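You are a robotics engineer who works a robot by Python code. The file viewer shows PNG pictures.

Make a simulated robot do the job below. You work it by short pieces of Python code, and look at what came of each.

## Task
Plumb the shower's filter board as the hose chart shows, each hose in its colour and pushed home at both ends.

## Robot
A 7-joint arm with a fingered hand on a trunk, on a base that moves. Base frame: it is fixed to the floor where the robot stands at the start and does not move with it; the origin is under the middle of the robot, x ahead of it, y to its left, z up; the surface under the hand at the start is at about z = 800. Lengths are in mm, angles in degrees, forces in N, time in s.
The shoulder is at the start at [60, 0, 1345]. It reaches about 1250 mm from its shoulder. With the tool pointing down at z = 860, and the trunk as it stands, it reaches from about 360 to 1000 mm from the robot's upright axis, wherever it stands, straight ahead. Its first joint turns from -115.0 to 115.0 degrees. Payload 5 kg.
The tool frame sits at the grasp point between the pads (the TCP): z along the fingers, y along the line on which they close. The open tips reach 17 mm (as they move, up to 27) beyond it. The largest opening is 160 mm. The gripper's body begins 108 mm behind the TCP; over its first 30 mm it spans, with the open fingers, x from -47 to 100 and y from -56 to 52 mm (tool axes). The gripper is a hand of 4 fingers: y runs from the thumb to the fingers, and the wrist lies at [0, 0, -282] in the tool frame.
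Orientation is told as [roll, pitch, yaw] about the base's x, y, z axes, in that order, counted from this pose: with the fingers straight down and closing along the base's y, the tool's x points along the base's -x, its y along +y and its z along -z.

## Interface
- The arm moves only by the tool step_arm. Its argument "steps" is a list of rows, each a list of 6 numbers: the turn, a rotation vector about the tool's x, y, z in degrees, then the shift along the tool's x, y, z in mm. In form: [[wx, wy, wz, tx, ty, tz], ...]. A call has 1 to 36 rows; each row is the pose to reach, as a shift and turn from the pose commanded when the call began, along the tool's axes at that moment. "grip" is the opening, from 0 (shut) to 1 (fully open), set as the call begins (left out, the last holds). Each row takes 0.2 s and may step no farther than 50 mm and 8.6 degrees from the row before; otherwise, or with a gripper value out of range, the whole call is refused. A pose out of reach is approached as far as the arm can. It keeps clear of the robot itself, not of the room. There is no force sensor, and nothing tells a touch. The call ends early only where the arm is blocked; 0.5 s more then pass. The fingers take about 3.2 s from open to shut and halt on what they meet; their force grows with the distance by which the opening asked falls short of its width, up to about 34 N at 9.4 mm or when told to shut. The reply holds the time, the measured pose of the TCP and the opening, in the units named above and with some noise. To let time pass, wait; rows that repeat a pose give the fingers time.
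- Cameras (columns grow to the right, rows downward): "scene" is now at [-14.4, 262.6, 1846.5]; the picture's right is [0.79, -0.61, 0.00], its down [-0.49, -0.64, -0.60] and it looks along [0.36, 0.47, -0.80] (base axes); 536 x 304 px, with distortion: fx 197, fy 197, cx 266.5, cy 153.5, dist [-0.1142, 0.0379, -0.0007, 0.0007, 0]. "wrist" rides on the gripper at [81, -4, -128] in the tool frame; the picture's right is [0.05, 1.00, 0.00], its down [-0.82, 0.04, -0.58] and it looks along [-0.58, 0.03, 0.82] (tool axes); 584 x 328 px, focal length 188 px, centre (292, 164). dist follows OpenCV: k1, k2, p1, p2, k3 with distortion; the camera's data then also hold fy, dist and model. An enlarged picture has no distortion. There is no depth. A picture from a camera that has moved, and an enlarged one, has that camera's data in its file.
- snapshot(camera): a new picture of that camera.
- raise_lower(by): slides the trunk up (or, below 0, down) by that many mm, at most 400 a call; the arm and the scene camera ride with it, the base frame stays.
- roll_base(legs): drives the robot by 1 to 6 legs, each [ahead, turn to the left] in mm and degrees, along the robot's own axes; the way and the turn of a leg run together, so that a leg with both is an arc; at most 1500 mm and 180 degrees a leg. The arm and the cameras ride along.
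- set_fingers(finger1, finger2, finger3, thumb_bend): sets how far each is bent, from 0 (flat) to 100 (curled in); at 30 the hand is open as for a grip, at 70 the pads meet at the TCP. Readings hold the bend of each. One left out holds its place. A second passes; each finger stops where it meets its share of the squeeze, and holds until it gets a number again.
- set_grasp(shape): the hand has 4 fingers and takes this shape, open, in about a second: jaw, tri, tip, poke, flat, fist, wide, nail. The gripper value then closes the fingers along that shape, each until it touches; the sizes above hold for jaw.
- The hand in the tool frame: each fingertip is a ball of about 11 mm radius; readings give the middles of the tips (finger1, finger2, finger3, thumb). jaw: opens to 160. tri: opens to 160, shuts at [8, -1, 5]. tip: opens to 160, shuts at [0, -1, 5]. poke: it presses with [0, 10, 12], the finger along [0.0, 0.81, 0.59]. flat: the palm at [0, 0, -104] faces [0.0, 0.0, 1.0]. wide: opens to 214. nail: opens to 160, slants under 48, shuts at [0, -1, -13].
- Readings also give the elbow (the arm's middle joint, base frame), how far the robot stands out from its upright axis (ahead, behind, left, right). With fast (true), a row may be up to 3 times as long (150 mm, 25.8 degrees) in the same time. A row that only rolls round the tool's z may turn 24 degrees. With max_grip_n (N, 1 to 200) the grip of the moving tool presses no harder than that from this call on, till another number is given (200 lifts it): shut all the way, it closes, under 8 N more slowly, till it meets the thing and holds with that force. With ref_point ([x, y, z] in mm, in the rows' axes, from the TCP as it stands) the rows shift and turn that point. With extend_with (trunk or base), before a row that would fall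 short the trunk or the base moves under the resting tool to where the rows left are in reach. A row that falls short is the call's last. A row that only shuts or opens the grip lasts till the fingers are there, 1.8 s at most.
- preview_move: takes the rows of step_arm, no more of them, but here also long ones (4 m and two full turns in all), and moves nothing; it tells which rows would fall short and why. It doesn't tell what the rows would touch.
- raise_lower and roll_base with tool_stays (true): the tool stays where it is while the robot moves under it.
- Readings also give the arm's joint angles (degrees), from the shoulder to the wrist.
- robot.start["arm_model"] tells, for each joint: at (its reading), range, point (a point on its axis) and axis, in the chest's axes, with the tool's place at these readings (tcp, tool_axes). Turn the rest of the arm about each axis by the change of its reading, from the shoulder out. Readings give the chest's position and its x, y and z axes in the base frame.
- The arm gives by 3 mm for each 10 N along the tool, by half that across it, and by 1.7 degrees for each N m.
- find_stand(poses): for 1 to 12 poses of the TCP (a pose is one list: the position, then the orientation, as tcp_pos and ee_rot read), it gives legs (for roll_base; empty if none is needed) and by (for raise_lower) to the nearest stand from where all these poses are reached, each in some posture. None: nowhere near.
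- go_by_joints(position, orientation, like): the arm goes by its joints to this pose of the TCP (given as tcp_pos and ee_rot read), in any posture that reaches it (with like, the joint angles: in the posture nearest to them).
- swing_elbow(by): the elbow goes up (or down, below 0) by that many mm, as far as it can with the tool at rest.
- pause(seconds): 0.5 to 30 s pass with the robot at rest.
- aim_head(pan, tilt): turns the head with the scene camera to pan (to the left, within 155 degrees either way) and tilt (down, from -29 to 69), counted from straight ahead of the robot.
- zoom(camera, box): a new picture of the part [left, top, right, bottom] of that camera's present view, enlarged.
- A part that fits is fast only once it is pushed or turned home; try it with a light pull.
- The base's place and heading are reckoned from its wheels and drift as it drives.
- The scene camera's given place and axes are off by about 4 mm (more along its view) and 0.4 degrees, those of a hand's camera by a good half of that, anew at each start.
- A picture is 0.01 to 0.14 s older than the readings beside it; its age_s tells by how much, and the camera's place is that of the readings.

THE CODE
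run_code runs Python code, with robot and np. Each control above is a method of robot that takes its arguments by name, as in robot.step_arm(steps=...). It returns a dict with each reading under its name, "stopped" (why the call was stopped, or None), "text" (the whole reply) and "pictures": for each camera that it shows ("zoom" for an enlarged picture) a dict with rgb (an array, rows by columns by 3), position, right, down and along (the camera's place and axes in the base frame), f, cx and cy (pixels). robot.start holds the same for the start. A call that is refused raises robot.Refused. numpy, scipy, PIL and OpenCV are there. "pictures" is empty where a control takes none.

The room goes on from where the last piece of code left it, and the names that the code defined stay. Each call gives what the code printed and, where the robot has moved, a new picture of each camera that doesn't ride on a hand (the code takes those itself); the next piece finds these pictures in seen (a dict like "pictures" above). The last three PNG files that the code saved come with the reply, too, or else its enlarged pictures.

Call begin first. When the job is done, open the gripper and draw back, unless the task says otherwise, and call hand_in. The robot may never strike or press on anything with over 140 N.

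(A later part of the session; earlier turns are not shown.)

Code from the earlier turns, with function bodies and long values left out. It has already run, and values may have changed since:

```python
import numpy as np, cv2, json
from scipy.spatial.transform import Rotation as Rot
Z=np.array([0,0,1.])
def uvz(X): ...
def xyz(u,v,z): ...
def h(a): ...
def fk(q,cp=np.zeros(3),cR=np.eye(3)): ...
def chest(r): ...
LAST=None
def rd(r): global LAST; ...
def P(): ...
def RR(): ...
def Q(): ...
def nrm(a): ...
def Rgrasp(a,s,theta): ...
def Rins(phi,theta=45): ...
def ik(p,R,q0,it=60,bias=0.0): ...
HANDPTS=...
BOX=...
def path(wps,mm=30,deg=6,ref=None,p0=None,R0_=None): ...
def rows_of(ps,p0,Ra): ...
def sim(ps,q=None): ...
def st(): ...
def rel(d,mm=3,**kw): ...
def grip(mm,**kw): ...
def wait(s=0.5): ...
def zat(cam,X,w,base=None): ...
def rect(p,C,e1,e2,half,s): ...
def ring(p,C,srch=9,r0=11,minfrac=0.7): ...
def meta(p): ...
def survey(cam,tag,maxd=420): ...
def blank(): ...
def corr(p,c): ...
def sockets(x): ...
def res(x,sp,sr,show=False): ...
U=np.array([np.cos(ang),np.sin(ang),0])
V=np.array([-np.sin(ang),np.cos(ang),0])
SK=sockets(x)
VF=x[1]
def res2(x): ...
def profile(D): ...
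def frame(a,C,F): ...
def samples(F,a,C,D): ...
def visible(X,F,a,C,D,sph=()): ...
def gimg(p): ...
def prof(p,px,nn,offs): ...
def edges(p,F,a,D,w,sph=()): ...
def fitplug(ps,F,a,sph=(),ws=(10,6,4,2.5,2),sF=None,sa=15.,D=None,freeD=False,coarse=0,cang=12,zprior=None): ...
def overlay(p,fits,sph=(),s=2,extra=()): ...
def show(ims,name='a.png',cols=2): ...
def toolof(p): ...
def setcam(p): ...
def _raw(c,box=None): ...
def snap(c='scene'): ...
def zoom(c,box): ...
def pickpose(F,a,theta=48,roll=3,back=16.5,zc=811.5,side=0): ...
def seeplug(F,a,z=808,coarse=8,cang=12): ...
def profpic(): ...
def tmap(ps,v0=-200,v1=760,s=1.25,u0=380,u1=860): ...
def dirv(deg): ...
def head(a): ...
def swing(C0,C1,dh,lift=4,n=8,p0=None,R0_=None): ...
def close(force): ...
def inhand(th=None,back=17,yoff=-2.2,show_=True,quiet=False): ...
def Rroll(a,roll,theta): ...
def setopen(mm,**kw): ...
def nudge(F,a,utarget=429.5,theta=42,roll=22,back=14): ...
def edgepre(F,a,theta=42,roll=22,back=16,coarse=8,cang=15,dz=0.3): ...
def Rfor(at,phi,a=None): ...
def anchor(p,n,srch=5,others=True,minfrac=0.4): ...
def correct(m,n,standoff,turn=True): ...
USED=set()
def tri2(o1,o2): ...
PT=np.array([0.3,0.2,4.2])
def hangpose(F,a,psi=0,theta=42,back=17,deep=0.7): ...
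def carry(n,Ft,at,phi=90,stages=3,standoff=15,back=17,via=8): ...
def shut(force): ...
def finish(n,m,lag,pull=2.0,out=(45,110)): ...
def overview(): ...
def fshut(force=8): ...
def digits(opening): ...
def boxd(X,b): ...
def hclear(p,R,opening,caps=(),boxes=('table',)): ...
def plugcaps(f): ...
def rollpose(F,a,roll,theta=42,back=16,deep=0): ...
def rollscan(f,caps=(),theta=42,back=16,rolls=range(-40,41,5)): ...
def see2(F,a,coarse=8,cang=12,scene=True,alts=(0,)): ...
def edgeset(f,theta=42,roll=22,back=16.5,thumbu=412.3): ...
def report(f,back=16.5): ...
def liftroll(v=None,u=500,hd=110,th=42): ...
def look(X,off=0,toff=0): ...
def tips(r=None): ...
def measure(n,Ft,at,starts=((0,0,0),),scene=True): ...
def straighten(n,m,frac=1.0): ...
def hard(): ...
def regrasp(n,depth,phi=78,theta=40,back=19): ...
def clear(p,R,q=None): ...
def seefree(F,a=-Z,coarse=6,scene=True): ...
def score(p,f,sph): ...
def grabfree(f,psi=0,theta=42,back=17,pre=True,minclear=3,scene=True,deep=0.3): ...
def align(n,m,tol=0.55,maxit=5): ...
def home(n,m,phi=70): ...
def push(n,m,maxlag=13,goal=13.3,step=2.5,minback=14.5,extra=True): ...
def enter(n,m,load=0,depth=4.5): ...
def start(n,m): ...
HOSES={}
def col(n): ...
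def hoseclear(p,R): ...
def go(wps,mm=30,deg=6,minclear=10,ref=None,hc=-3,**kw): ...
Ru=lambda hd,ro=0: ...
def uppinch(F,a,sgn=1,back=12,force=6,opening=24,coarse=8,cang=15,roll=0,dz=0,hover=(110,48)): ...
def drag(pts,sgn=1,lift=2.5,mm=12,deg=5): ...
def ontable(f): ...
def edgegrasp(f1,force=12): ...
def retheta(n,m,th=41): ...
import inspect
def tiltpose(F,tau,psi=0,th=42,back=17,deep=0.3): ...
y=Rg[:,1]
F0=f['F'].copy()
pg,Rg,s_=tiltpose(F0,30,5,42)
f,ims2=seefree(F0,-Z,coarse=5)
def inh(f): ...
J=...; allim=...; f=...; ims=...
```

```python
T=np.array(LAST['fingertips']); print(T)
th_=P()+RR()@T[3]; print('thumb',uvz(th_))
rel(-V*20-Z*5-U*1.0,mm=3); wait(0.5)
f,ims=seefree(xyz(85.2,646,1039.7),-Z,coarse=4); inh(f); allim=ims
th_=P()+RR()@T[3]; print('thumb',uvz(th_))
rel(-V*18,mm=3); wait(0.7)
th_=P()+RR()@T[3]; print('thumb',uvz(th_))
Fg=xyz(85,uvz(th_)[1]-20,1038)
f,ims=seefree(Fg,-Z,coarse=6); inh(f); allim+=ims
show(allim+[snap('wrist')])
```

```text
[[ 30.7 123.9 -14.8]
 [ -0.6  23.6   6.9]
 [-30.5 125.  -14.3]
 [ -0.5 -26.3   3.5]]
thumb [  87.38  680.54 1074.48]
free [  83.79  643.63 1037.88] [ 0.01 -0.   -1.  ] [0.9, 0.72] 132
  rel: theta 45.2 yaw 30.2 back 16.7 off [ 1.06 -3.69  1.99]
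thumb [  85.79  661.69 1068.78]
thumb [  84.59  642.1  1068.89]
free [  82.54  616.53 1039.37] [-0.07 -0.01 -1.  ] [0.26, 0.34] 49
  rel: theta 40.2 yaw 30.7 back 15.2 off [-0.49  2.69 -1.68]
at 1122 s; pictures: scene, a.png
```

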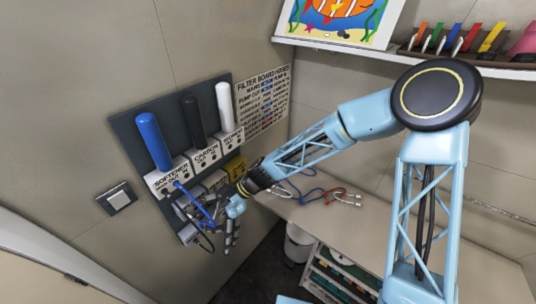

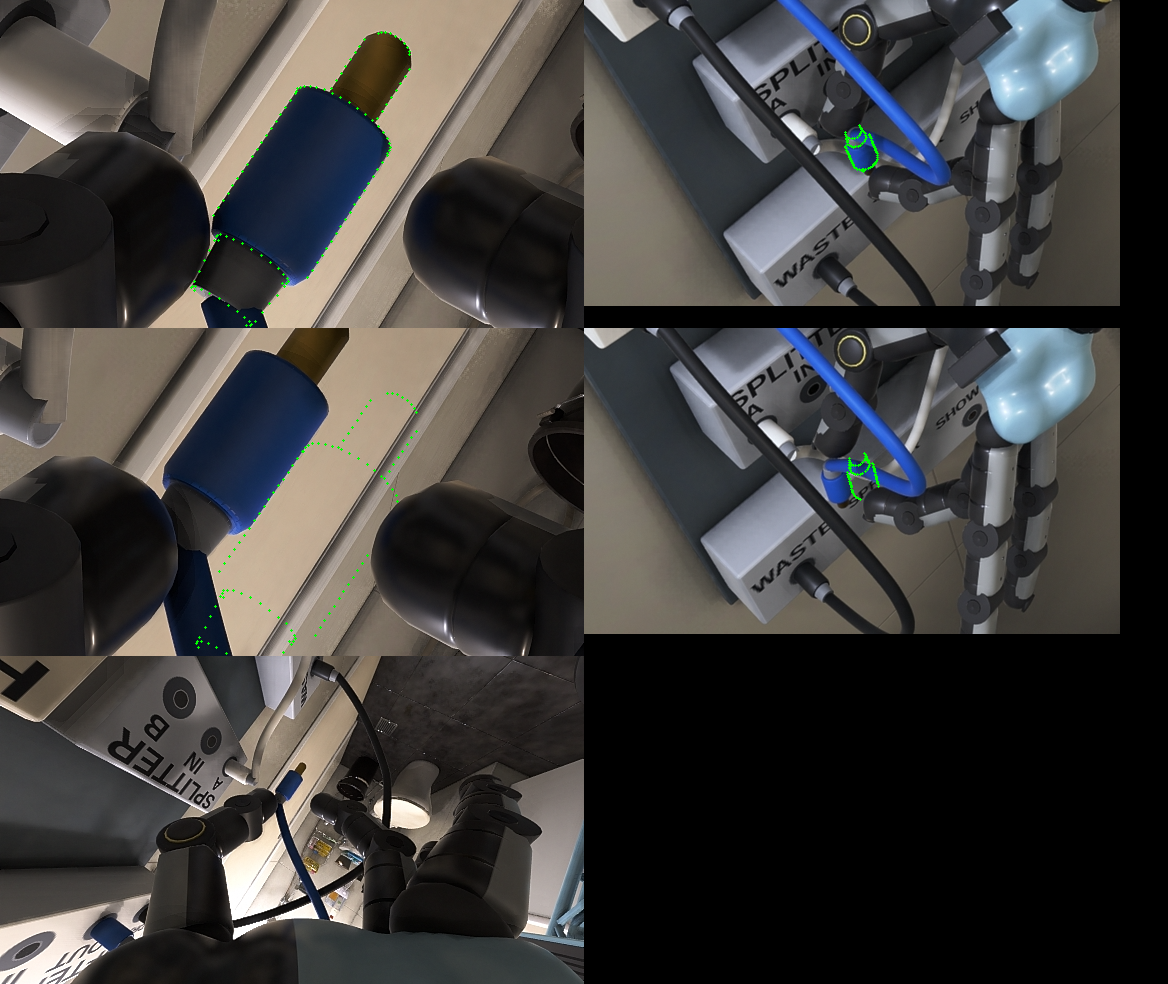

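```python
rel(V*20,mm=3); wait(1)
f,ims=seefree(xyz(84,646,1039),-Z,coarse=8); inh(f); show(ims)
for yaw in (10,15,20,25):
    t=np.radians(42); y_=np.radians(yaw); at=np.array([np.sin(t)*np.cos(y_),np.sin(y_),np.cos(t)*np.cos(y_)]); Ft=PT+17*at
    out=[]
    for ph in (50,60,70,80,90,100,110):
        Rg=Rfor(at,ph); p=SK['SPL_IN']+V*6-Rg@(Ft+14*at); out.append((ph,clear(p,Rg)[:2],hoseclear(p,Rg)[:2]))
    print(yaw,out)
for tau in (10,15,20,25):
  for psi in (0,5,10,15,20):
        a=-Z*np.cos(np.radians(tau))+V*np.sin(np.radians(tau)); c=f['F']+Z*17-V*1
        pg,Rg,s_=hangpose(c+17*a,a,psi,42,17,0.3)
        print(tau,psi,clear(pg,Rg),hoseclear(pg,Rg))
```

```text
free [  84.68  644.3  1037.81] [ 0.01 -0.01 -1.  ] [0.88, 0.71] 131
  rel: theta 45.2 yaw 30.7 back 17.6 off [ 1.33 -3.77  1.83]
10 [(50, (7.2, 'row2'), (-6.1, 'b1')), (60, (7.2, 'row2'), (-0.9, 'b1')), (70, (4.6, 'row3'), (3.5, 'b1')), (80, (-6.8, 'row3'), (4.2, 'w1')), (90, (-14.1, 'row3'), (0.7, 'w1')), (100, (-14.1, 'row3'), (-4.6, 'w1')), (110, (-14.1, 'row3'), (-4.8, 'w1'))]
15 [(50, (5.9, 'row2'), (-8.1, 'w1')), (60, (5.9, 'row2'), (-1.3, 'b1')), (70, (5.9, 'row2'), (2.4, 'b1')), (80, (-4.0, 'row3'), (2.9, 'w1')), (90, (-11.9, 'row3'), (-1.2, 'w1')), (100, (-16.1, 'row3'), (-7.9, 'w1')), (110, (-16.6, 'row3'), (-7.7, 'w1'))]
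20 [(50, (4.7, 'row2'), (-7.6, 'w1')), (60, (3.1, 'row3'), (-3.2, 'w1')), (70, (2.9, 'row3'), (-3.0, 'w1')), (80, (-0.3, 'row3'), (-2.1, 'w1')), (90, (-8.1, 'row3'), (-0.9, 'w1')), (100, (-12.5, 'row3'), (-7.8, 'w1')), (110, (-13.1, 'row3'), (-7.2, 'w1'))]
25 [(50, (-1.7, 'board'), (-9.0, 'w1')), (60, (-6.7, 'row3'), (-9.1, 'w1')), (70, (-8.3, 'row3'), (-9.0, 'w1')), (80, (-8.3, 'row3'), (-7.9, 'w1')), (90, (-8.3, 'row3'), (-4.3, 'w1')), (100, (-8.3, 'row3'), (-4.3, 'w1')), (110, (-8.8, 'row3'), (-5.8, 'w1'))]
10 0 (-13.8, 'row2', 4) (-2.1, 'w1', 0, 11)
10 5 (-10.2, 'row2', 4) (-2.2, 'b1', 4, 17)
10 10 (-6.3, 'row2', 4) (-8.3, 'b1', 4, 17)
10 15 (-1.9, 'row2', 4) (-13.9, 'b1', 4, 17)
10 20 (2.8, 'row2', 4) (-13.4, 'b1', 4, 17)
15 0 (-8.4, 'row2', 4) (-0.7, 'w1', 0, 11)
15 5 (-5.3, 'row2', 4) (-2.3, 'b1', 4, 17)
15 10 (-1.6, 'row2', 4) (-7.7, 'b1', 4, 17)
15 15 (2.5, 'row2', 4) (-11.9, 'b1', 4, 17)
15 20 (7.0, 'row2', 4) (-11.9, 'b1', 4, 17)
20 0 (-2.2, 'row2', 4) (0.6, 'b1', 6, 1)
20 5 (0.5, 'row2', 4) (0.8, 'b1', 6, 0)
20 10 (3.6, 'row2', 4) (-2.0, 'b1', 5, 17)
20 15 (7.3, 'row2', 4) (-4.2, 'b1', 5, 17)
20 20 (11.4, 'row2', 4) (-4.4, 'b1', 4, 17)
25 0 (4.2, 'row2', 4) (-0.9, 'b1', 6, 1)
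25 5 (6.4, 'row2', 4) (-0.8, 'b1', 6, 0)
25 10 (9.2, 'row2', 4) (-0.7, 'b1', 6, 0)
25 15 (12.4, 'row2', 4) (-3.2, 'black', 4, 15)
25 20 (16.1, 'row2', 4) (-6.4, 'black', 4, 15)
at 1126 s; pictures: scene, a.png
```

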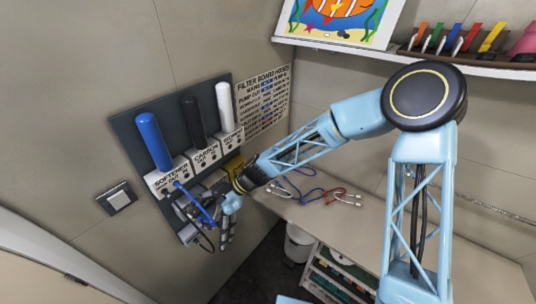

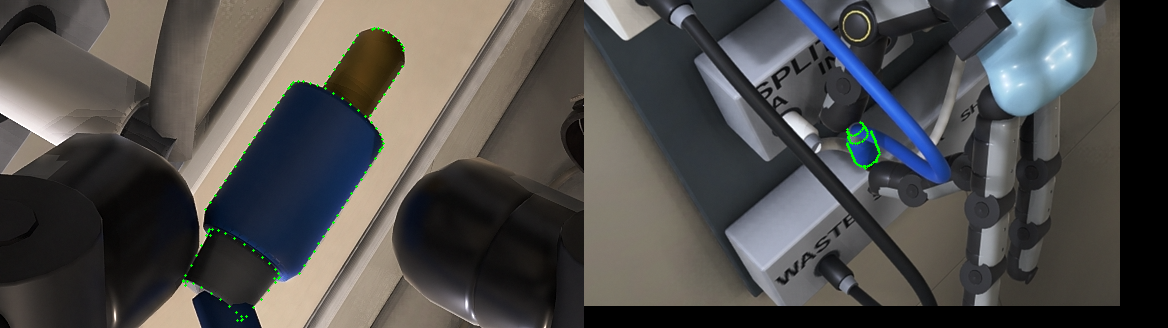

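```python
def skewpose(F,tau,psi,th=42,back=16,dv=0):
    a=-Z*np.cos(np.radians(tau))+V*np.sin(np.radians(tau)); c=F+Z*back+V*dv
    return hangpose(c+17*a,a,psi,th,17,0.3)
setopen(23,max_grip_n=9)
pg,Rg,s_=skewpose(f['F'],17,12,dv=0)
print(clear(pg,Rg),hoseclear(pg,Rg))
go([(pg,Rg)],mm=3,deg=2,minclear=-2,hc=-12,ref=PT); wait(0.7)
f,ims=seefree(f['F'],-Z,coarse=5); inh(f); show(ims+[snap('wrist')])
```

```text
(0.9, 'row2', 4) (-7.4, 'b1', 4, 17)
free [  83.84  645.08 1039.44] [ 0. -0. -1.] [0.95, 0.72] 114
  rel: theta 45.6 yaw 16.7 back 14.2 off [ 0.12 -1.77  0.63]
at 1130 s; pictures: scene, a.png
```

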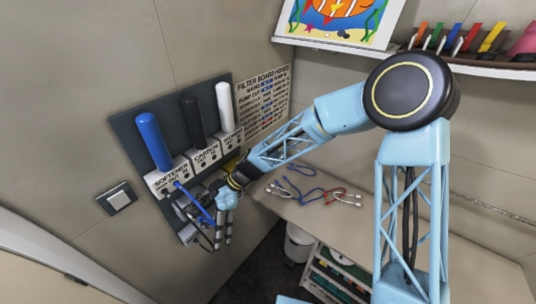

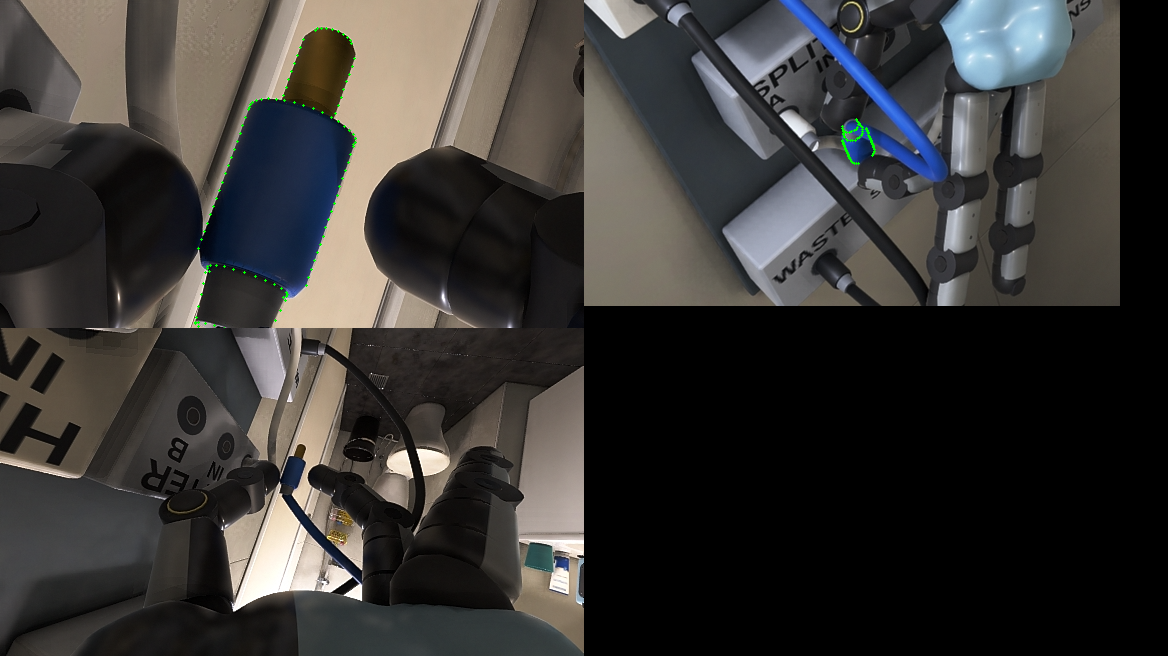

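```python
rel(Z*2.0,mm=1.5); fshut(10)
def inhand2(Ft,at):
    w=snap('wrist'); p=zat('wrist',P()+RR()@(PT+9*nrm([1,0,1])),98,w); sph=tips()
    f=fitplug([p],P()+RR()@Ft,RR()@at,sph,ws=(6,4,2.5,2),coarse=3,cang=6,sF=3,sa=10); f['sc']=score(p,f,sph)
    Ft,at,b,off=inh(f); print('   sc %.2f'%f['sc']); return Ft,at,overlay(p,[f],sph,s=1),f['sc']
t=np.radians(45); y_=np.radians(12); at=np.array([np.sin(t)*np.cos(y_),np.sin(y_),np.cos(t)*np.cos(y_)]); Ft=PT+16*at+[0,-1,0]
Ft,at,im,sc=inhand2(Ft,at); show([im,zat('scene',xyz(75,630,1090),110)])
```

```text
gap 35.6 [[29.8, 125.6, -14.4], [0.3, 20.1, 6.7], [-30.4, 124.1, -14.5], [0.5, -15.5, 5.1]]
  rel: theta 44.1 yaw 12.4 back 18.0 off [ 1.25  1.94 -1.8 ]
   sc 0.41
at 1134 s; pictures: scene, a.png
```

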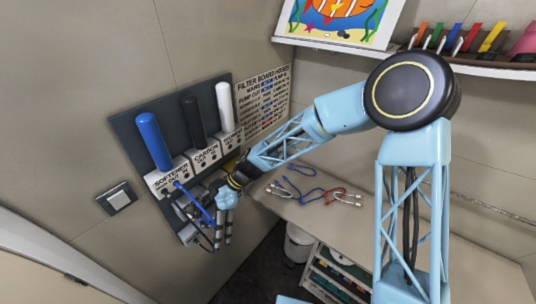

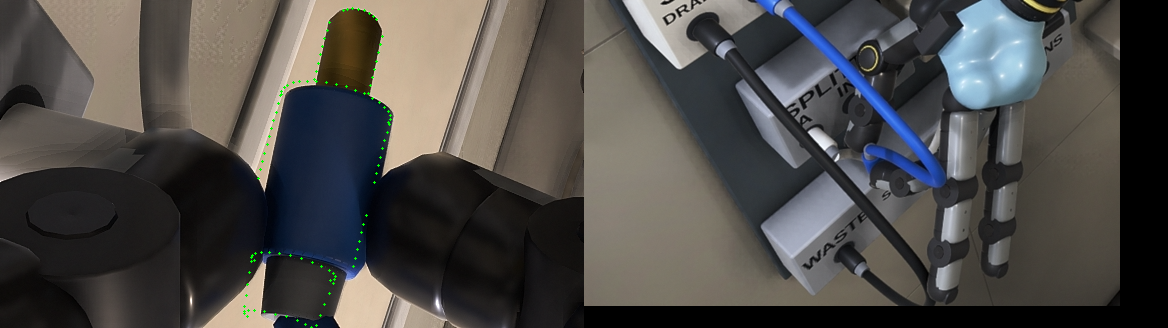

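```python
t=np.radians(44); y_=np.radians(3); at=np.array([np.sin(t)*np.cos(y_),np.sin(y_),np.cos(t)*np.cos(y_)]); Ft=PT+17*at+[0,2,0]
Ft,at,im,sc=inhand2(Ft,at)
n='SPL_IN'
for ph in (55,60,65,70,80):
    Rg=Rfor(at,ph); p=SK[n]+V*8-Rg@(Ft+14*at); print(ph,clear(p,Rg),hoseclear(p,Rg))
show([im])
```

```text
rel: theta 47.0 yaw 9.3 back 19.2 off [-1.82  3.46  1.12]
   sc 0.89
55 (8.1, 'row2', 14) (-7.6, 'w1', 5, 20)
60 (8.1, 'row2', 14) (-3.6, 'w1', 5, 20)
65 (8.1, 'row2', 14) (-0.1, 'w1', 5, 20)
70 (8.1, 'row2', 14) (2.7, 'w1', 4, 20)
80 (-2.9, 'row3', 18) (2.9, 'w1', 4, 20)
at 1134 s; pictures: a.png
```

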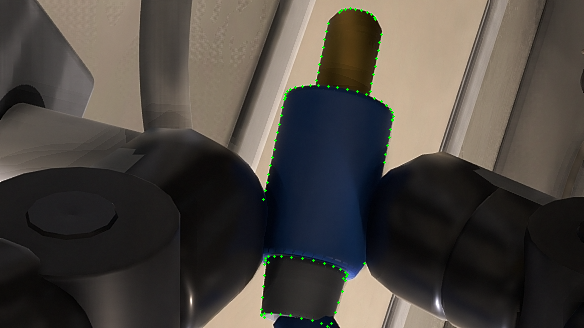

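```python
del HOSES['b1']
def carry2(n,Ft,at,phi=72,stages=3,standoff=15,via=8,shift=0):
    Rg=Rfor(at,phi); jt=Ft-at*32
    J0=P()+RR()@jt; J1=SK[n]-V*(46+standoff+10); Ra=RR(); w_=Rot.from_matrix(Ra.T@Rg).as_rotvec(); ims=[]
    for k in range(1,stages+1):
        t=k/stages; Rk=Ra@Rot.from_rotvec(w_*t).as_matrix(); J=J0+(J1-J0)*t+(-V*via+U*shift)*np.sin(np.pi*t)
        go([(J-Rk@jt,Rk)],mm=12,deg=4,minclear=0,ref=jt)
        Ft,at,im,sc=inhand2(Ft,at); ims.append(im)
        if sc<0.55: show(ims); raise Exception('fit')
    Rg=Rfor(at,phi); tipt=Ft+at*14
    go([(SK[n]-V*standoff-Rg@tipt,Rg)],mm=8,deg=3,minclear=0,ref=tipt)
    return Ft,at,ims
Ft,at,ims=carry2(n,Ft,at,73,shift=8); st()
m=measure(n,Ft,at); show(ims[-1:]+m['ims']+[zat('scene',xyz(95,630,1090),130)])
```

```text
rel: theta 47.1 yaw 9.3 back 19.3 off [-1.86  3.46  1.17]
   sc 0.93
  rel: theta 49.3 yaw 10.0 back 19.1 off [-1.8   3.07  1.26]
   sc 0.97
  rel: theta 49.2 yaw 12.0 back 19.4 off [-2.13  2.95  1.51]
   sc 0.86
uvz [ 110.84  647.9  1054.1 ] q [ 22.5  86.7  76.6 124.   22.3  16.4  40.5] elbow [ 550.07   79.05 1184.9 ] open 130.3 stop None t 1143.8
tip [  0.9  -16.    -0.71] tilt u -1.6 z -0.5 sc 0.88/0.62 Ft [12.75  7.03 17.21] th 47.7
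at 1144 s; pictures: scene, a.png
```

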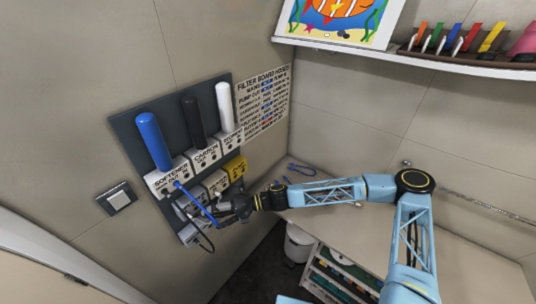

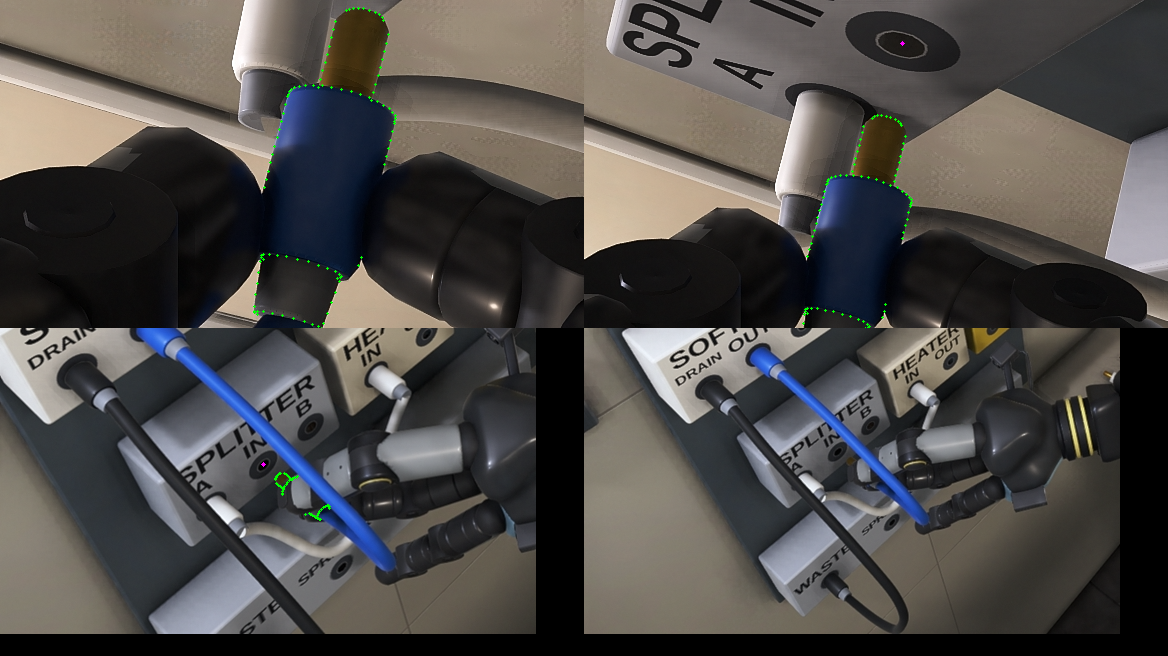

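```python
m=start(n,m)
m,lag=push(n,m,maxlag=3.5,goal=8,step=2); show(m['ims']+[snap('wrist')]); print(lag)
```

```text
tip [-0.64 -2.81  0.54] tilt u -0.3 z 0.2 sc 0.82/0.49 Ft [12.73  6.96 17.32] th 47.6  
tip [0.76 3.29 0.35] tilt u 0.1 z 0.2 sc 0.77/0.65 Ft [12.63  6.83 16.38] th 48.1  
tip [-1.56  4.46 -0.37] tilt u -3.0 z -1.2 sc 0.95/0.52 Ft [11.38  6.92 17.68] th 44.6  
   cmd 2.0 lag 0.6 pinch-face 27.4
tip [-1.76  6.4  -0.48] tilt u -3.7 z -0.4 sc 0.86/0.55 Ft [11.39  6.36 17.44] th 44.1  
   cmd 4.0 lag 0.6 pinch-face 25.4
tip [-1.21  7.5  -0.16] tilt u -2.2 z -0.2 sc 0.90/0.59 Ft [11.37  6.56 17.34] th 45.6  
   cmd 6.0 lag 1.1 pinch-face 23.9
tip [-2.32  8.46 -0.54] tilt u -3.5 z -3.0 sc 0.83/0.73 Ft [ 9.79  5.8  14.43] th 43.5  
   cmd 8.0 lag -1.2 pinch-face 19.6
-1.2245504508764498
at 1153 s; pictures: scene, a.png
```

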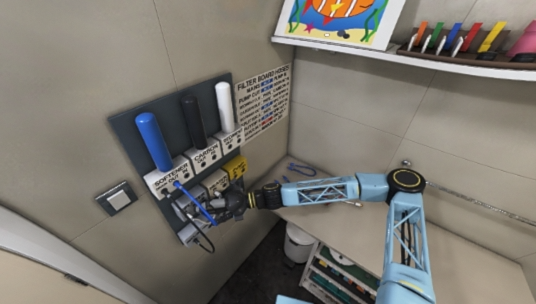

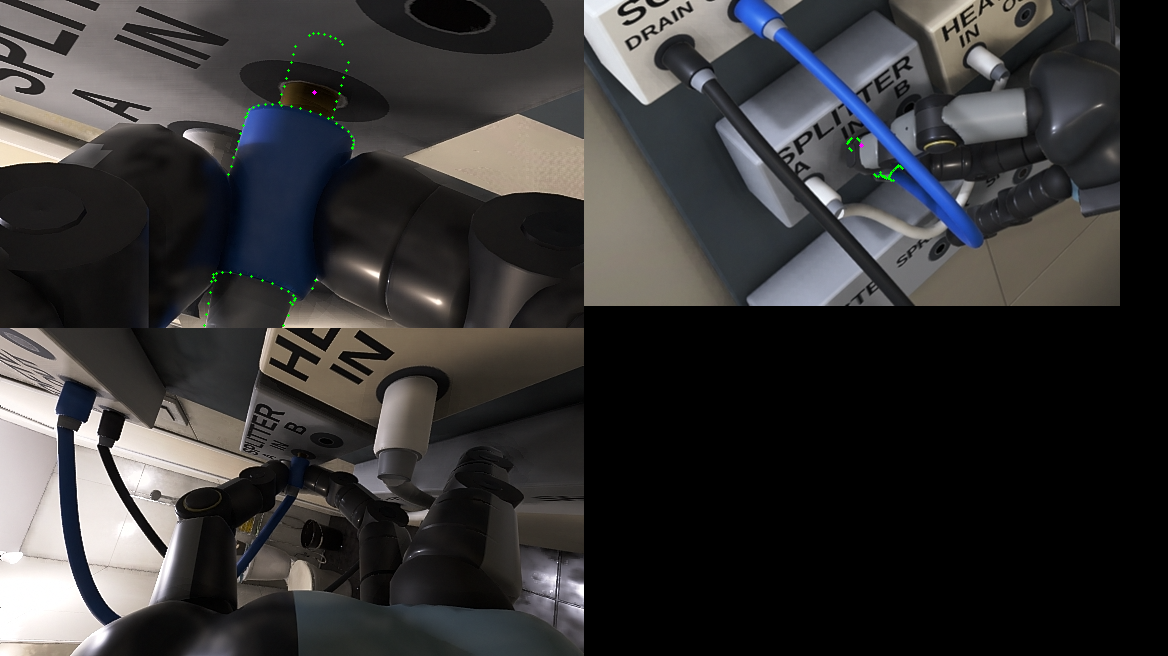

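```python
for ph in (62,66,70,74,78):
    Rg=Rins(ph,40); p=SK[n]-V*16-Rg@PT; print(ph,clear(p,Rg),hoseclear(p,Rg))
m,lag=home(n,m,72); show(m['ims']+[snap('wrist')]); print(lag)
```

```text
62 (0.8, 'row2', 13) (2.9, 'w1', 5, 20)
66 (0.8, 'row2', 13) (4.6, 'w1', 5, 20)
70 (0.8, 'row2', 13) (5.2, 'w1', 4, 20)
74 (0.8, 'row2', 13) (5.3, 'w1', 4, 20)
78 (0.6, 'row3', 18) (5.0, 'w1', 4, 20)
tip [-1.29  8.89 -0.14] tilt u -0.3 z -3.5 sc 0.76/0.67 Ft [12.04 -0.75 19.37] th 38.6  NO-SRING
pinch off [-0.08 -2.02  0.34]
tip [-0.94  8.8  -0.11] tilt u 0.2 z -3.5 sc 0.80/0.62 Ft [12.13  1.46 19.06] th 39.0  NO-SRING
hard gap 32.8 [[30.0, 125.8, -16.2], [-0.3, 16.7, 6.0], [-30.0, 125.9, -16.2], [-0.2, -16.1, 3.0]]
tip [-2.43  9.34 -0.72] tilt u -1.5 z -1.5 sc 0.75/0.13 Ft [11.48  1.94 19.26] th 38.1  NO-SRING
tip [-1.34  8.59 -0.26] tilt u -1.7 z -1.5 sc 0.79/0.63 Ft [11.86  1.96 17.82] th 38.0  NO-SRING
   cmd 2.5 lag 2.1 pinch-face 22.5
tip [-2.2   9.1  -0.39] tilt u -3.3 z -1.5 sc 0.78/0.65 Ft [11.39  2.03 18.05] th 36.6  NO-SRING
   cmd 5.0 lag 4.7 pinch-face 22.6
tip [-0.75  9.67  0.16] tilt u -0.8 z -0.7 sc 0.73/0.65 Ft [11.74  2.17 17.69] th 39.2  NO-SRING
   cmd 7.5 lag 6.6 pinch-face 22.0
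tip [-0.72 13.01 -0.29] tilt u -1.1 z -1.1 sc 0.77/0.65 Ft [11.89  2.12 17.15] th 38.8  NO-SRING
   cmd 10.0 lag 5.4 pinch-face 18.3
tip [-0.89 14.27 -0.3 ] tilt u -1.1 z -0.6 sc 0.67/0.63 Ft [11.98  1.96 16.82] th 39.0  NO-SRING
   cmd 12.5 lag 7.0 pinch-face 17.4
tip [-0.88 14.29 -0.32] tilt u -0.8 z -0.6 sc 0.69/0.68 Ft [11.92  2.07 16.38] th 39.4  NO-SRING
   cmd 15.0 lag 9.1 pinch-face 17.0
9.079154368070249
at 1168 s; pictures: scene, a.png
```

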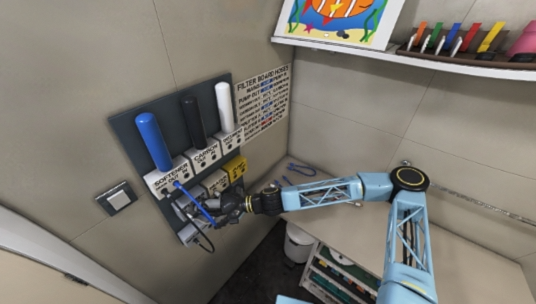

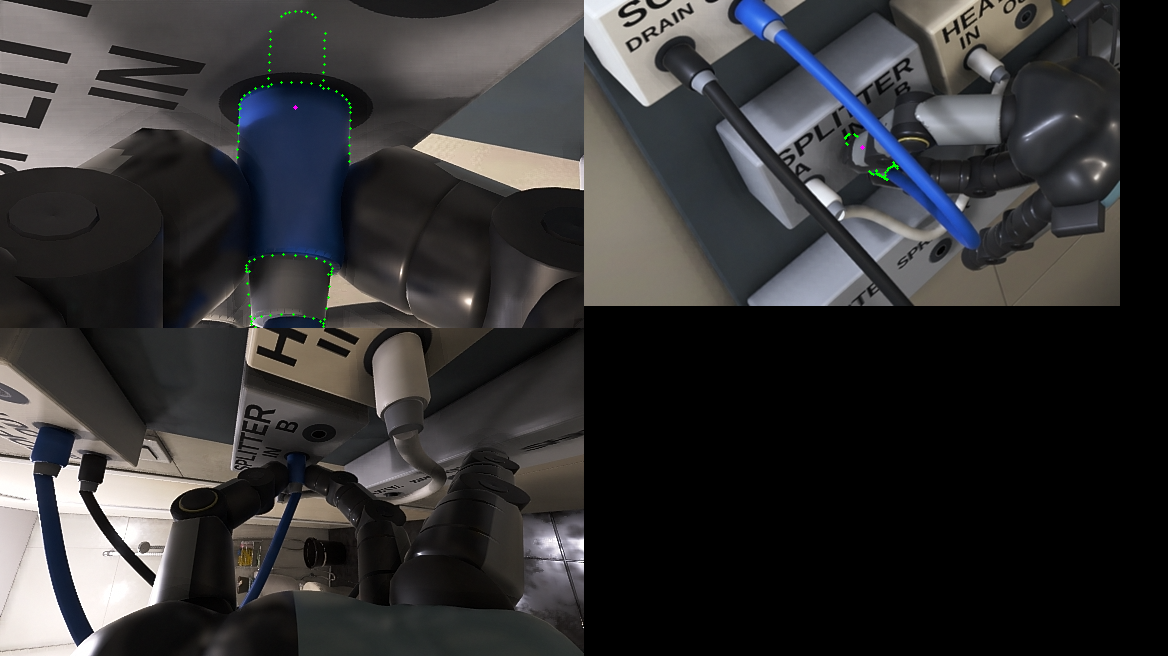

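```python
HOSES['b1']=np.array([xyz(*p) for p in [(75,699,1220),(75,667,1220),(77,620,1210),(82,575,1180),(88,550,1140),(94,555,1100),(101,600,1062),(106,667,1050),(106,699,1050)]])
def pathclear(wps,start=None):
    pts=path(wps,8,4,None); return min(hoseclear(p,R)[0] for p,R in pts[2:]),min(clear(p,R)[0] for p,R in pts[2:])
def retreat(dry=False,far=(120,90)):
    p0=P(); R=RR(); z=R[:,2]; s_=nrm(-(z-V*(z@V))); best=None
    def cl(A,B,n=6):
        return min(min(hoseclear(A+(B-A)*t,R)[0],clear(A+(B-A)*t,R)[0]+3) for t in np.linspace(0,1,n+1)[1:])
    for d1 in (20,28,40):
      for v1 in (6,14,24):
        for zz in (-6,0,6):
            A=p0-V*v1+s_*d1+Z*zz; c1=cl(p0-V*3+s_*3,A,4)
            if best is not None and c1<best[0]-1e-6: continue
            for d2,v2,z2 in ((55,60,0),(70,40,0),(45,70,0),(80,60,0),(60,50,-15),(60,50,15)):
                B=p0-V*v2+s_*d2+Z*z2; C=B+s_*(far[0]-d2)-V*max(far[1]-v2,0); c=min(c1,cl(A,B),cl(B,C)); tot=c+0.02*(cl(A,B)+cl(B,C))
                if best is None or tot>best[4]: best=(c,A,B,C,tot)
    print('retreat clearance',best[0],[np.round(uvz(x-p0)).tolist() for x in best[1:4]])
    if not dry: go([(p0-V*3+s_*3,None)]+[(x,None) for x in best[1:4]],mm=10,minclear=-15,hc=-12)
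def finish(n,m,lag,pull=2.0,ret=True):
    rel(-V*max(lag,0),mm=2); rel(-V*pull,mm=1); m=measure(n,m['Ft'],m['at']); d1=m['e'][1]
    rel(V*pull,mm=1); setopen(25,max_grip_n=200); m=measure(n,m['Ft'],m['at']); USED.add(n); print('DEPTH pulled %.1f released %.1f'%(d1,m['e'][1]))
    if ret: retreat()
    return m
m=finish(n,m,lag); st(); w=snap('wrist')
show([m['ims'][0],w,zat('scene',xyz(95,630,1090),130)])
```

```text
tip [-0.84 14.14 -0.27] tilt u -1.6 z -0.2 sc 0.62/0.55 Ft [12.15  1.55 17.72] th 38.4  NO-SRING
tip [ 1.31 13.64 -1.93] tilt u 0.5 z -1.7 sc 0.35/0.60 Ft [12.98  1.89 17.33] th 39.9  NO-SRING
DEPTH pulled 14.1 released 13.6
retreat clearance 4.2 [[38.0, -24.0, 12.0], [43.0, -70.0, 14.0], [114.0, -90.0, 37.0]]
uvz [ 220.72  585.99 1089.4 ] q [ 37.3  74.9  78.4 130.1  29.7  15.3  47.2] elbow [ 535.03  -47.7  1287.9 ] open 26.8 stop None t 1176.8
at 1177 s; pictures: scene, a.png
```

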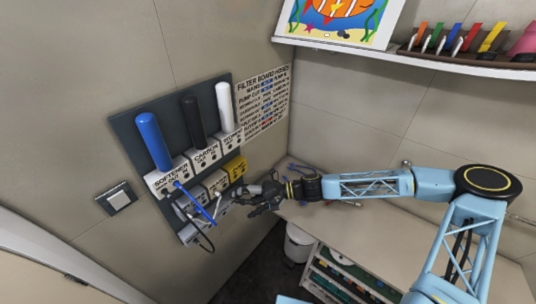

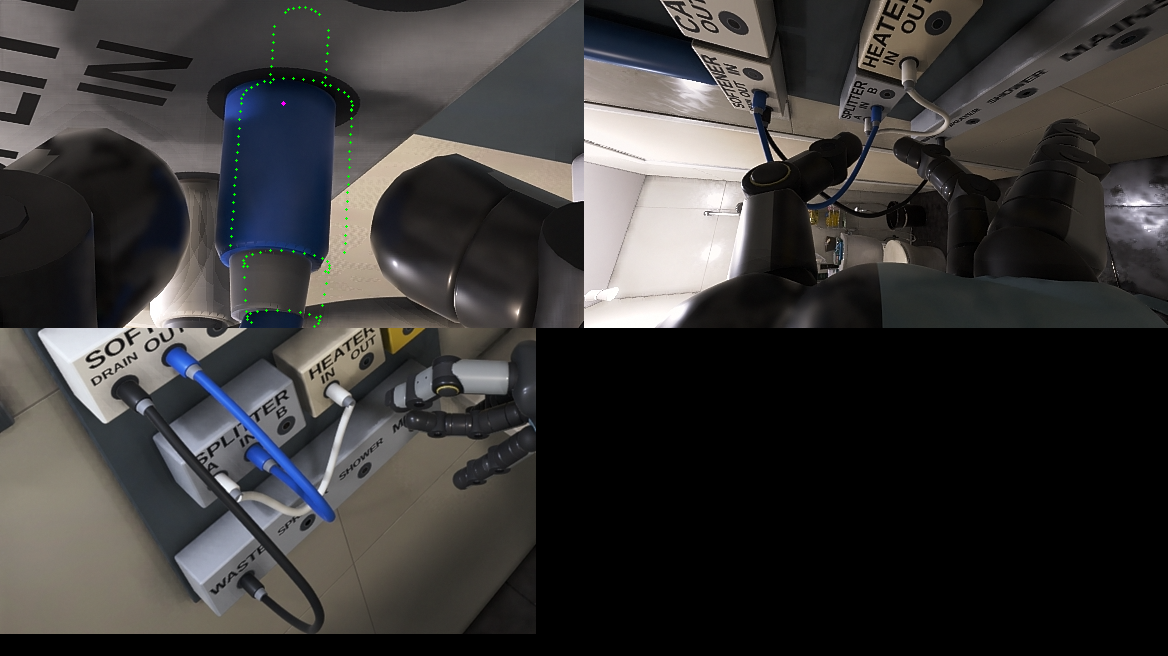

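```python
Rg=Rins(47,40); p=SK['SOFT_OUT']-V*40+U*25+Z*45-Rg@PT
print(clear(p,Rg),hoseclear(p,Rg))
go([(xyz(200,600,1260),Rg),(p,Rg)],mm=20,deg=5,minclear=5); st()
w=snap('wrist'); print(uvz(w['position']))
show([w,zat('wrist',SK['SOFT_DRAIN']-V*10,50,w),zat('wrist',SK['SOFT_OUT']-V*10,60,w),zat('scene',SK['SOFT_DRAIN']-V*10+U*20,45)])
```

```text
(23.8, 'row1', 18) (27.0, 'b1', 0, 12)
uvz [ 103.18  655.48 1265.1 ] q [ 30.9  39.5  95.6 127.3  34.7   8.1  61.9] elbow [ 372.59   27.5  1556.1 ] open 26.8 stop None t 1180.8
[ 207.3   605.48 1370.02]
at 1181 s; pictures: scene, a.png
```

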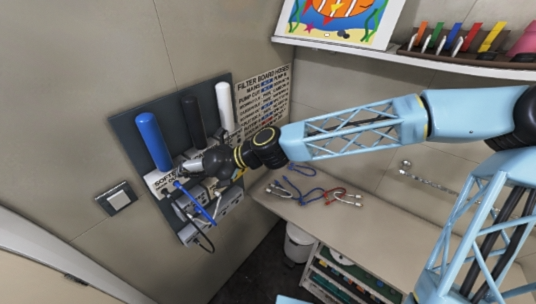

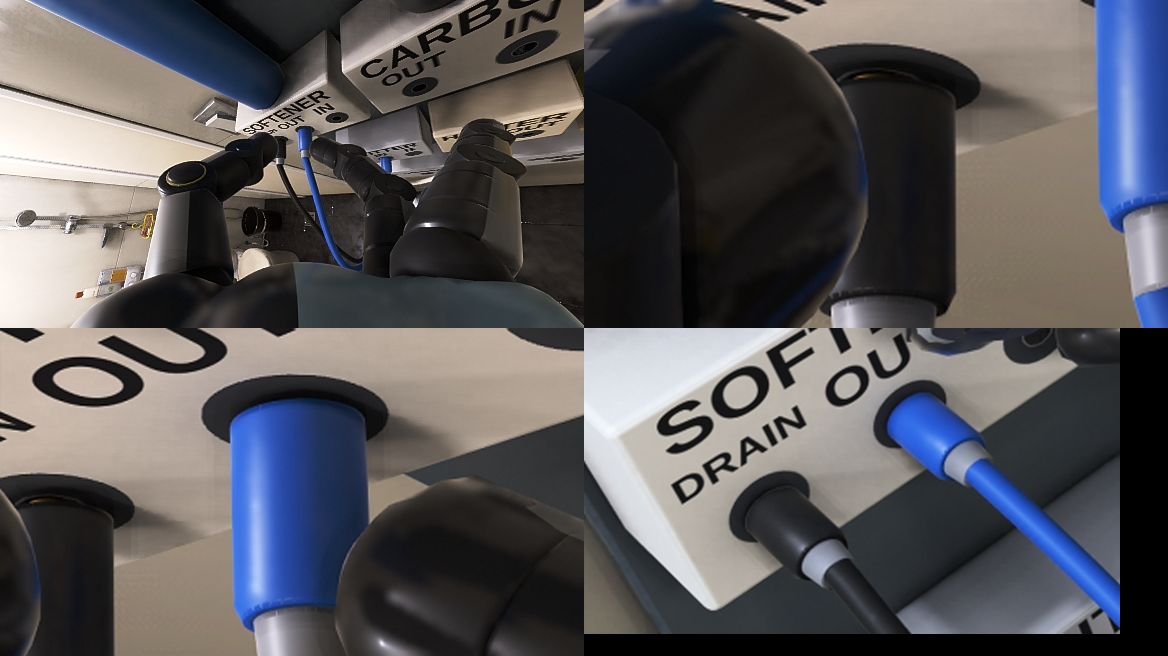

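```python
def scan(n,phis=range(-60,121,10),ths=(30,40,50),back=17,own=None):
    H=dict(HOSES); out=[]
    for th in ths:
        row=[]
        for ph in phis:
            Rg=Rins(ph,th); p=SK[n]-V*back-Rg@PT; h=hoseclear2(p,Rg,n); c=clear(p,Rg); row.append('%d:%.0f%s/%.0f%s'%(ph,c[0],c[1][-1],h[0],h[1]))
        print(th,' '.join(row))
def hoseclear2(p,R,n=None):
    S=np.vstack([digits(22),HANDPTS[[8,10,11]],[[30,45,-90,15],[-30,45,-90,15],[0,45,-90,15]]]); X=p+S[:,:3]@R.T; best=(999,None,None)
    for k,Hs in HOSES.items():
        for i,(A,B) in enumerate(zip(Hs[:-1],Hs[1:])):
            if n is not None and min(np.linalg.norm(A-SK[n]),np.linalg.norm(B-SK[n]))<3: continue
            t=np.clip((X-A)@(B-A)/((B-A)@(B-A)),0,1); d=np.linalg.norm(X-A-t[:,None]*(B-A),axis=1)-S[:,3]-(8 if i in(0,len(Hs)-2) else 4)
            if d.min()<best[0]: best=(round(float(d.min()),1),k,i,int(d.argmin()))
    return best
scan('SOFT_DRAIN'); print(BOX)
```

```text
30 -60:11/12black -50:11/12black -40:11/10b1 -30:11/7b1 -20:11/2b1 -10:11/-6b1 0:11/-13b1 10:11/-20b1 20:11/-16b1 30:11/-9b1 40:11/-2b1 50:11/-8b1 60:11/-10b1 70:11/-6b1 80:11/-7b1 90:11/-16b1 100:11/-25b1 110:11/-35b1 120:11/-44b1
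40 -60:21/12black -50:21/12black -40:21/10b1 -30:21/7b1 -20:21/3b1 -10:11/-3b1 0:11/-10b1 10:11/-18b1 20:11/-19b1 30:21/-12b1 40:21/-4b1 50:21/1b1 60:21/-8b1 70:22/-16b1 80:12/-12b1 90:12/-8b1 100:12/-17b1 110:21/-26b1 120:21/-35b1
50 -60:1t/12black -50:1t/11b1 -40:1t/9b1 -30:1t/6b1 -20:1t/4b1 -10:-51/-1b1 0:-51/-8b1 10:-51/-15b1 20:-51/-21b1 30:21/-14b1 40:31/-6b1 50:31/1b1 60:31/5b1 70:-42/-1b1 80:-52/-4b1 90:-52/-2b1 100:-52/-4b1 110:31/-10b1 120:31/-15b1
{'wall': (-2000, 900, 757, 900, 0, 2500), 'back': (840, 1000, -2000, 900, 0, 2500), 'table': (426, 900, -470, 900, 760, 799), 'board': (-5, 410, 742, 900, 845, 1500), 'shelf': (660, 900, -2000, 900, 1490, 1900), 'bar': (778, 900, -490, 135, 1035, 1095), 'switch': (-150, -30, 740, 900, 1180, 1290), 'row1': (0, 405, 699, 900, 1200, 1280), 'row2': (41, 405, 699, 900, 1030, 1110), 'row3': (9, 350, 699, 900, 862, 931), 'cart': (45, 375, 705, 900, 1290, 1470)}
at 1181 s; pictures: none, as the robot has not moved
```

```python
n='SOFT_DRAIN'
Rg=Rins(-25,40); z=Rg[:,2]; s_=nrm(-(z-V*(z@V))); pg=SK[n]-V*21-Rg@PT; print(uvz(s_))
wps=[(xyz(80,640,1290),Rins(15,40)),(pg+s_*50-V*15,Rg),(pg+s_*15-V*3,Rg)]
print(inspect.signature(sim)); 
r=sim(path(wps,30,6,None)); print(r)
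print(min(hoseclear(p,R) for p,R in path(wps,10,4,None)),min(clear(p,R) for p,R in path(wps,10,4,None)))
```

```text
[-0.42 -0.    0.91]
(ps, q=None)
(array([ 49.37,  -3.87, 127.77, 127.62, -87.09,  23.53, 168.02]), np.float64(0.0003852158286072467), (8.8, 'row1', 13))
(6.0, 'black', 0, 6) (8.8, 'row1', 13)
at 1181 s; pictures: none, as the robot has not moved
```

```python
print([j['range'] for j in robot.start['arm_model']['joints']] if 'joints' in robot.start['arm_model'] else robot.start['arm_model'])
setopen(24,max_grip_n=200)
go(wps,mm=15,deg=5,minclear=5); st()
m=measure(n,RR().T@(SK[n]-V*2-P()),RR().T@V,scene=False); show(m['ims']+[snap('wrist')])
```

```text
{'at': [-12.66, 14.61, 40.29, 96.43, -9.86, 72.55, -34.98], 'range': [[-112.0, 112.0], [-18.0, 155.0], [-147.0, 147.0], [2.0, 147.0], [-164.0, 164.0], [-115.0, 115.0], [-172.0, 172.0]], 'point': [[59.9, -0.3, -99.9], [59.9, -0.3, 0.1], [96.8, 8.0, 145.0], [207.7, 61.4, 474.9], [301.8, 182.9, 471.3], [473.3, 427.8, 377.6], [473.3, 427.8, 307.6]], 'axis': [[0.0, 0.0002, -1.0], [-0.2191, 0.9757, 0.0002], [0.246, 0.0551, 0.9677], [-0.7777, 0.6071, 0.1632], [0.5473, 0.7816, -0.2993], [-0.8192, 0.5736, -0.0002], [0.0005, 0.0004, -1.0]], 'slides': [False, False, False, False, False, False, False], 'tcp': [473.4, 427.9, 95.8], 'tool_axes': [[-1.0, 0.0004, -0.0005], [0.0004, 1.0, 0.0004], [0.0005, 0.0004, -1.0]]}
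uvz [  23.37  672.13 1237.6 ] q [ 54.   -3.4 132.6 127.7 -87.8  23.9 168.3] elbow [  18.57   81.82 1660.4 ] open 23.0 stop None t 1187.3
tip [ 0.39 12.81 -0.51] tilt u -0.5 z 4.6 sc 0.92/0.14 Ft [ 1.97  0.12 32.86] th 44.3
at 1188 s; pictures: scene, a.png
```

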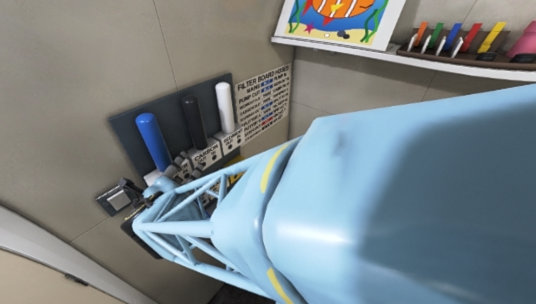

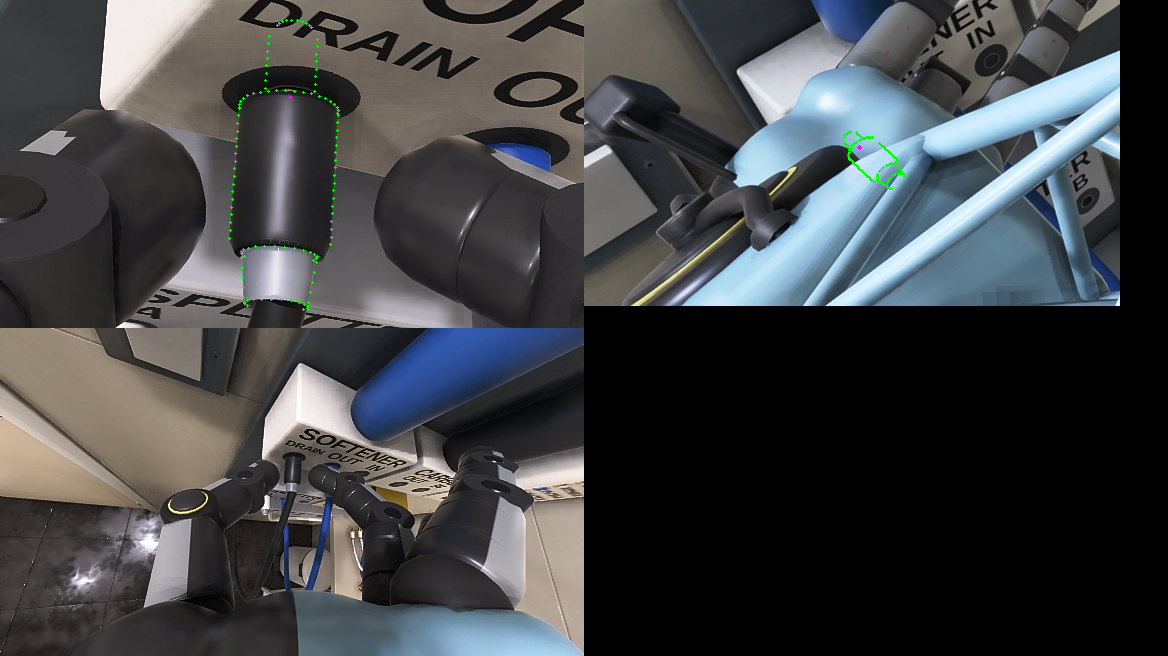

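```python
def measure(n,Ft,at,starts=((0,0,0),),scene=None):
    if scene is None: scene=SCENE
    w=snap('wrist'); F=P()+RR()@Ft; a=RR()@at; sph=tips()
    gap=(SK[n]-F)@V; pw=zat('wrist',F+a*(gap/2-9),98 if gap<22 else 125,w)
    pw2,iw=anchor(pw,n); is_=None; ps2=None
    if scene: ps=zat('scene',(F+SK[n])/2,90); ps2,is_=anchor(ps,n)
    sh=pw2['position']-pw['position']; sph=[(c+sh,r) for c,r in sph]; best=None
    def tr(sts):
        nonlocal best
        for ds,du,dz in sts:
            a1=nrm(a+np.radians(du)*U+np.radians(dz)*Z); F1=F+sh+ds*a+12*(a1-a)
            f=fitplug([pw2,ps2] if scene else [pw2],F1,a1,sph,ws=(7,5,3,2),sF=3,sa=6); f['sc']=score(pw2,f,sph)
            if best is None or f['sc']>best['sc']: best=f
    tr(starts)
    if best['sc']<0.6: tr([(2.5,0,0),(-2.5,0,0),(0,0,7),(0,0,-7),(0,-7,0)])
    if best['sc']<0.6:
        F0_=F.copy()
        for dy in (2,-2):
            F=F0_+RR()[:,1]*dy; tr([(0,0,0)])
    f=best; Ft2=RR().T@(f['F']-sh-P()); at2=RR().T@f['a']; e=uvz(f['tip']-SK[n]); aa=np.degrees(uvz(f['a']))
    print('tip',e,'tilt u %.1f z %.1f'%(aa[0],aa[2]),'sc %.2f/%.2f'%(f['sc'],score(ps2,f,sph) if scene else -1),'Ft',Ft2,'th %.1f'%np.degrees(np.arctan2(at2[0],at2[2])),'' if iw else 'NO-WRING','' if is_ or not scene else 'NO-SRING')
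    return dict(f=f,e=e,Ft=Ft2,at=at2,sc=f['sc'],ims=[overlay(pw2,[f],sph,s=1,extra=[SK[n]])]+([overlay(ps2,[f],sph,s=1,extra=[SK[n]])] if scene else []),ok=iw is not None and is_ is not None)
SCENE=False
def medium(f=24,a=71,b=69):
    rd(robot.step_arm(steps=[[0]*6],max_grip_n=f)); rd(robot.set_fingers(finger2=a,thumb_bend=b)); T=np.array(LAST['fingertips']); print('gap %.1f'%(T[1,1]-T[3,1]),T[1::2].tolist())
m=regrasp(n,12.8,-25); medium(); m=measure(n,m['Ft'],m['at'])
v0=P()@V; cmd=0
for k in range(4):
    rel(V*2,mm=1); cmd+=2; m=measure(n,m['Ft'],m['at']); lag=cmd-(P()@V-v0); print('  lag %.1f pinch-face %.1f'%(lag,VF-(P()+RR()@PT)@V))
    if VF-(P()+RR()@PT)@V<15.5: break
show(m['ims']+[snap('wrist')])
```

```text
tip [ 0.62 12.72 -0.83] tilt u 0.1 z 3.8 sc 0.94/-1.00 Ft [11.62 -0.53 19.51] th 43.3  
pinch off [-1.7  -1.32  1.49]
tip [ 0.42 12.5  -0.48] tilt u 0.1 z 3.6 sc 0.88/-1.00 Ft [13.4   0.51 17.81] th 43.4  
gap 33.4 [[-0.2, 18.9, 9.0], [0.8, -14.5, 4.1]]
tip [-0.17 11.77  0.39] tilt u -3.7 z -0.0 sc 0.84/-1.00 Ft [13.54  3.04 16.93] th 41.8  
tip [-0.11 12.65 -0.39] tilt u -5.9 z 1.6 sc 0.84/-1.00 Ft [12.86  3.24 18.04] th 44.3  
  lag 2.4 pinch-face 19.8
tip [-0.05 13.26 -0.42] tilt u -7.0 z 3.6 sc 0.80/-1.00 Ft [12.35  3.87 18.37] th 46.6  
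  lag 3.6 pinch-face 18.9
tip [-0.25 12.83 -0.12] tilt u -6.4 z 2.2 sc 0.81/-1.00 Ft [12.4   4.21 16.84] th 45.0  
  lag 4.0 pinch-face 17.4
tip [-0.12 12.71 -0.42] tilt u -5.3 z 0.0 sc 0.80/-1.00 Ft [11.88  4.54 16.34] th 42.8  
  lag 6.5 pinch-face 17.9
at 1198 s; pictures: scene, a.png
```

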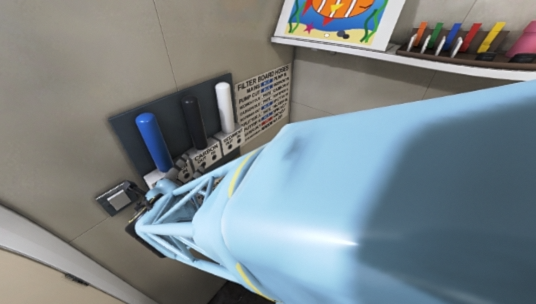

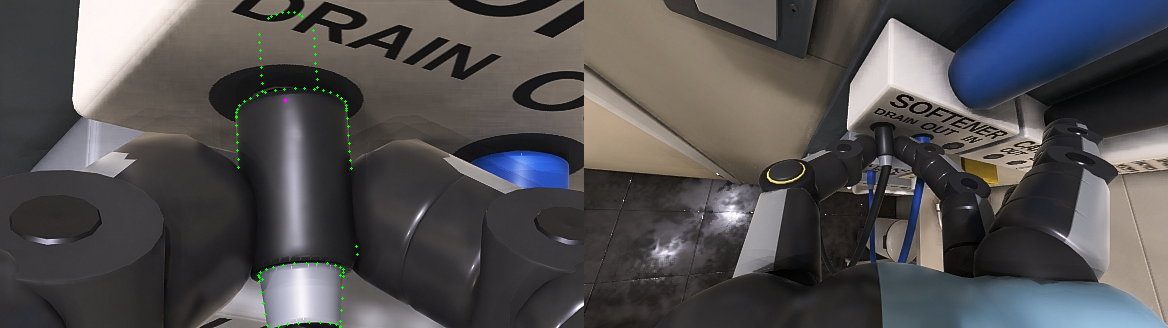

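```python
rel(-RR()[:,1]*2.8,mm=1); m=measure(n,m['Ft'],m['at']); ims=m['ims']; lag=cmd-(P()@V-v0); print(lag)
aa=uvz(m['f']['a']); 
if abs(aa[0])>0.03: rel(U*np.clip(aa[0]*22,-2,2),mm=1); m=measure(n,m['Ft'],m['at'])
for k in range(2):
    rel(V*1.5,mm=1); cmd+=1.5; m=measure(n,m['Ft'],m['at']); lag=cmd-(P()@V-v0); print('  lag %.1f pinch-face %.1f'%(lag,VF-(P()+RR()@PT)@V))
show(ims+m['ims']+[zat('wrist',SK[n]-V*4,40)])
```

```text
tip [-0.53 12.28  0.2 ] tilt u -3.7 z -1.1 sc 0.85/-1.00 Ft [12.11  5.21 14.84] th 41.0  
6.1867635552631555
tip [-0.5  12.2   0.22] tilt u -3.0 z -1.7 sc 0.84/-1.00 Ft [12.08  5.51 14.37] th 40.2  
tip [-0.43 12.09  0.33] tilt u -2.3 z -2.1 sc 0.79/-1.00 Ft [12.13  5.52 14.04] th 39.6  
  lag 7.3 pinch-face 17.2
tip [-0.46 12.55  0.14] tilt u -3.3 z -1.1 sc 0.83/-1.00 Ft [12.05  5.51 14.63] th 40.8  
  lag 8.7 pinch-face 17.1
at 1203 s; pictures: scene, a.png
```

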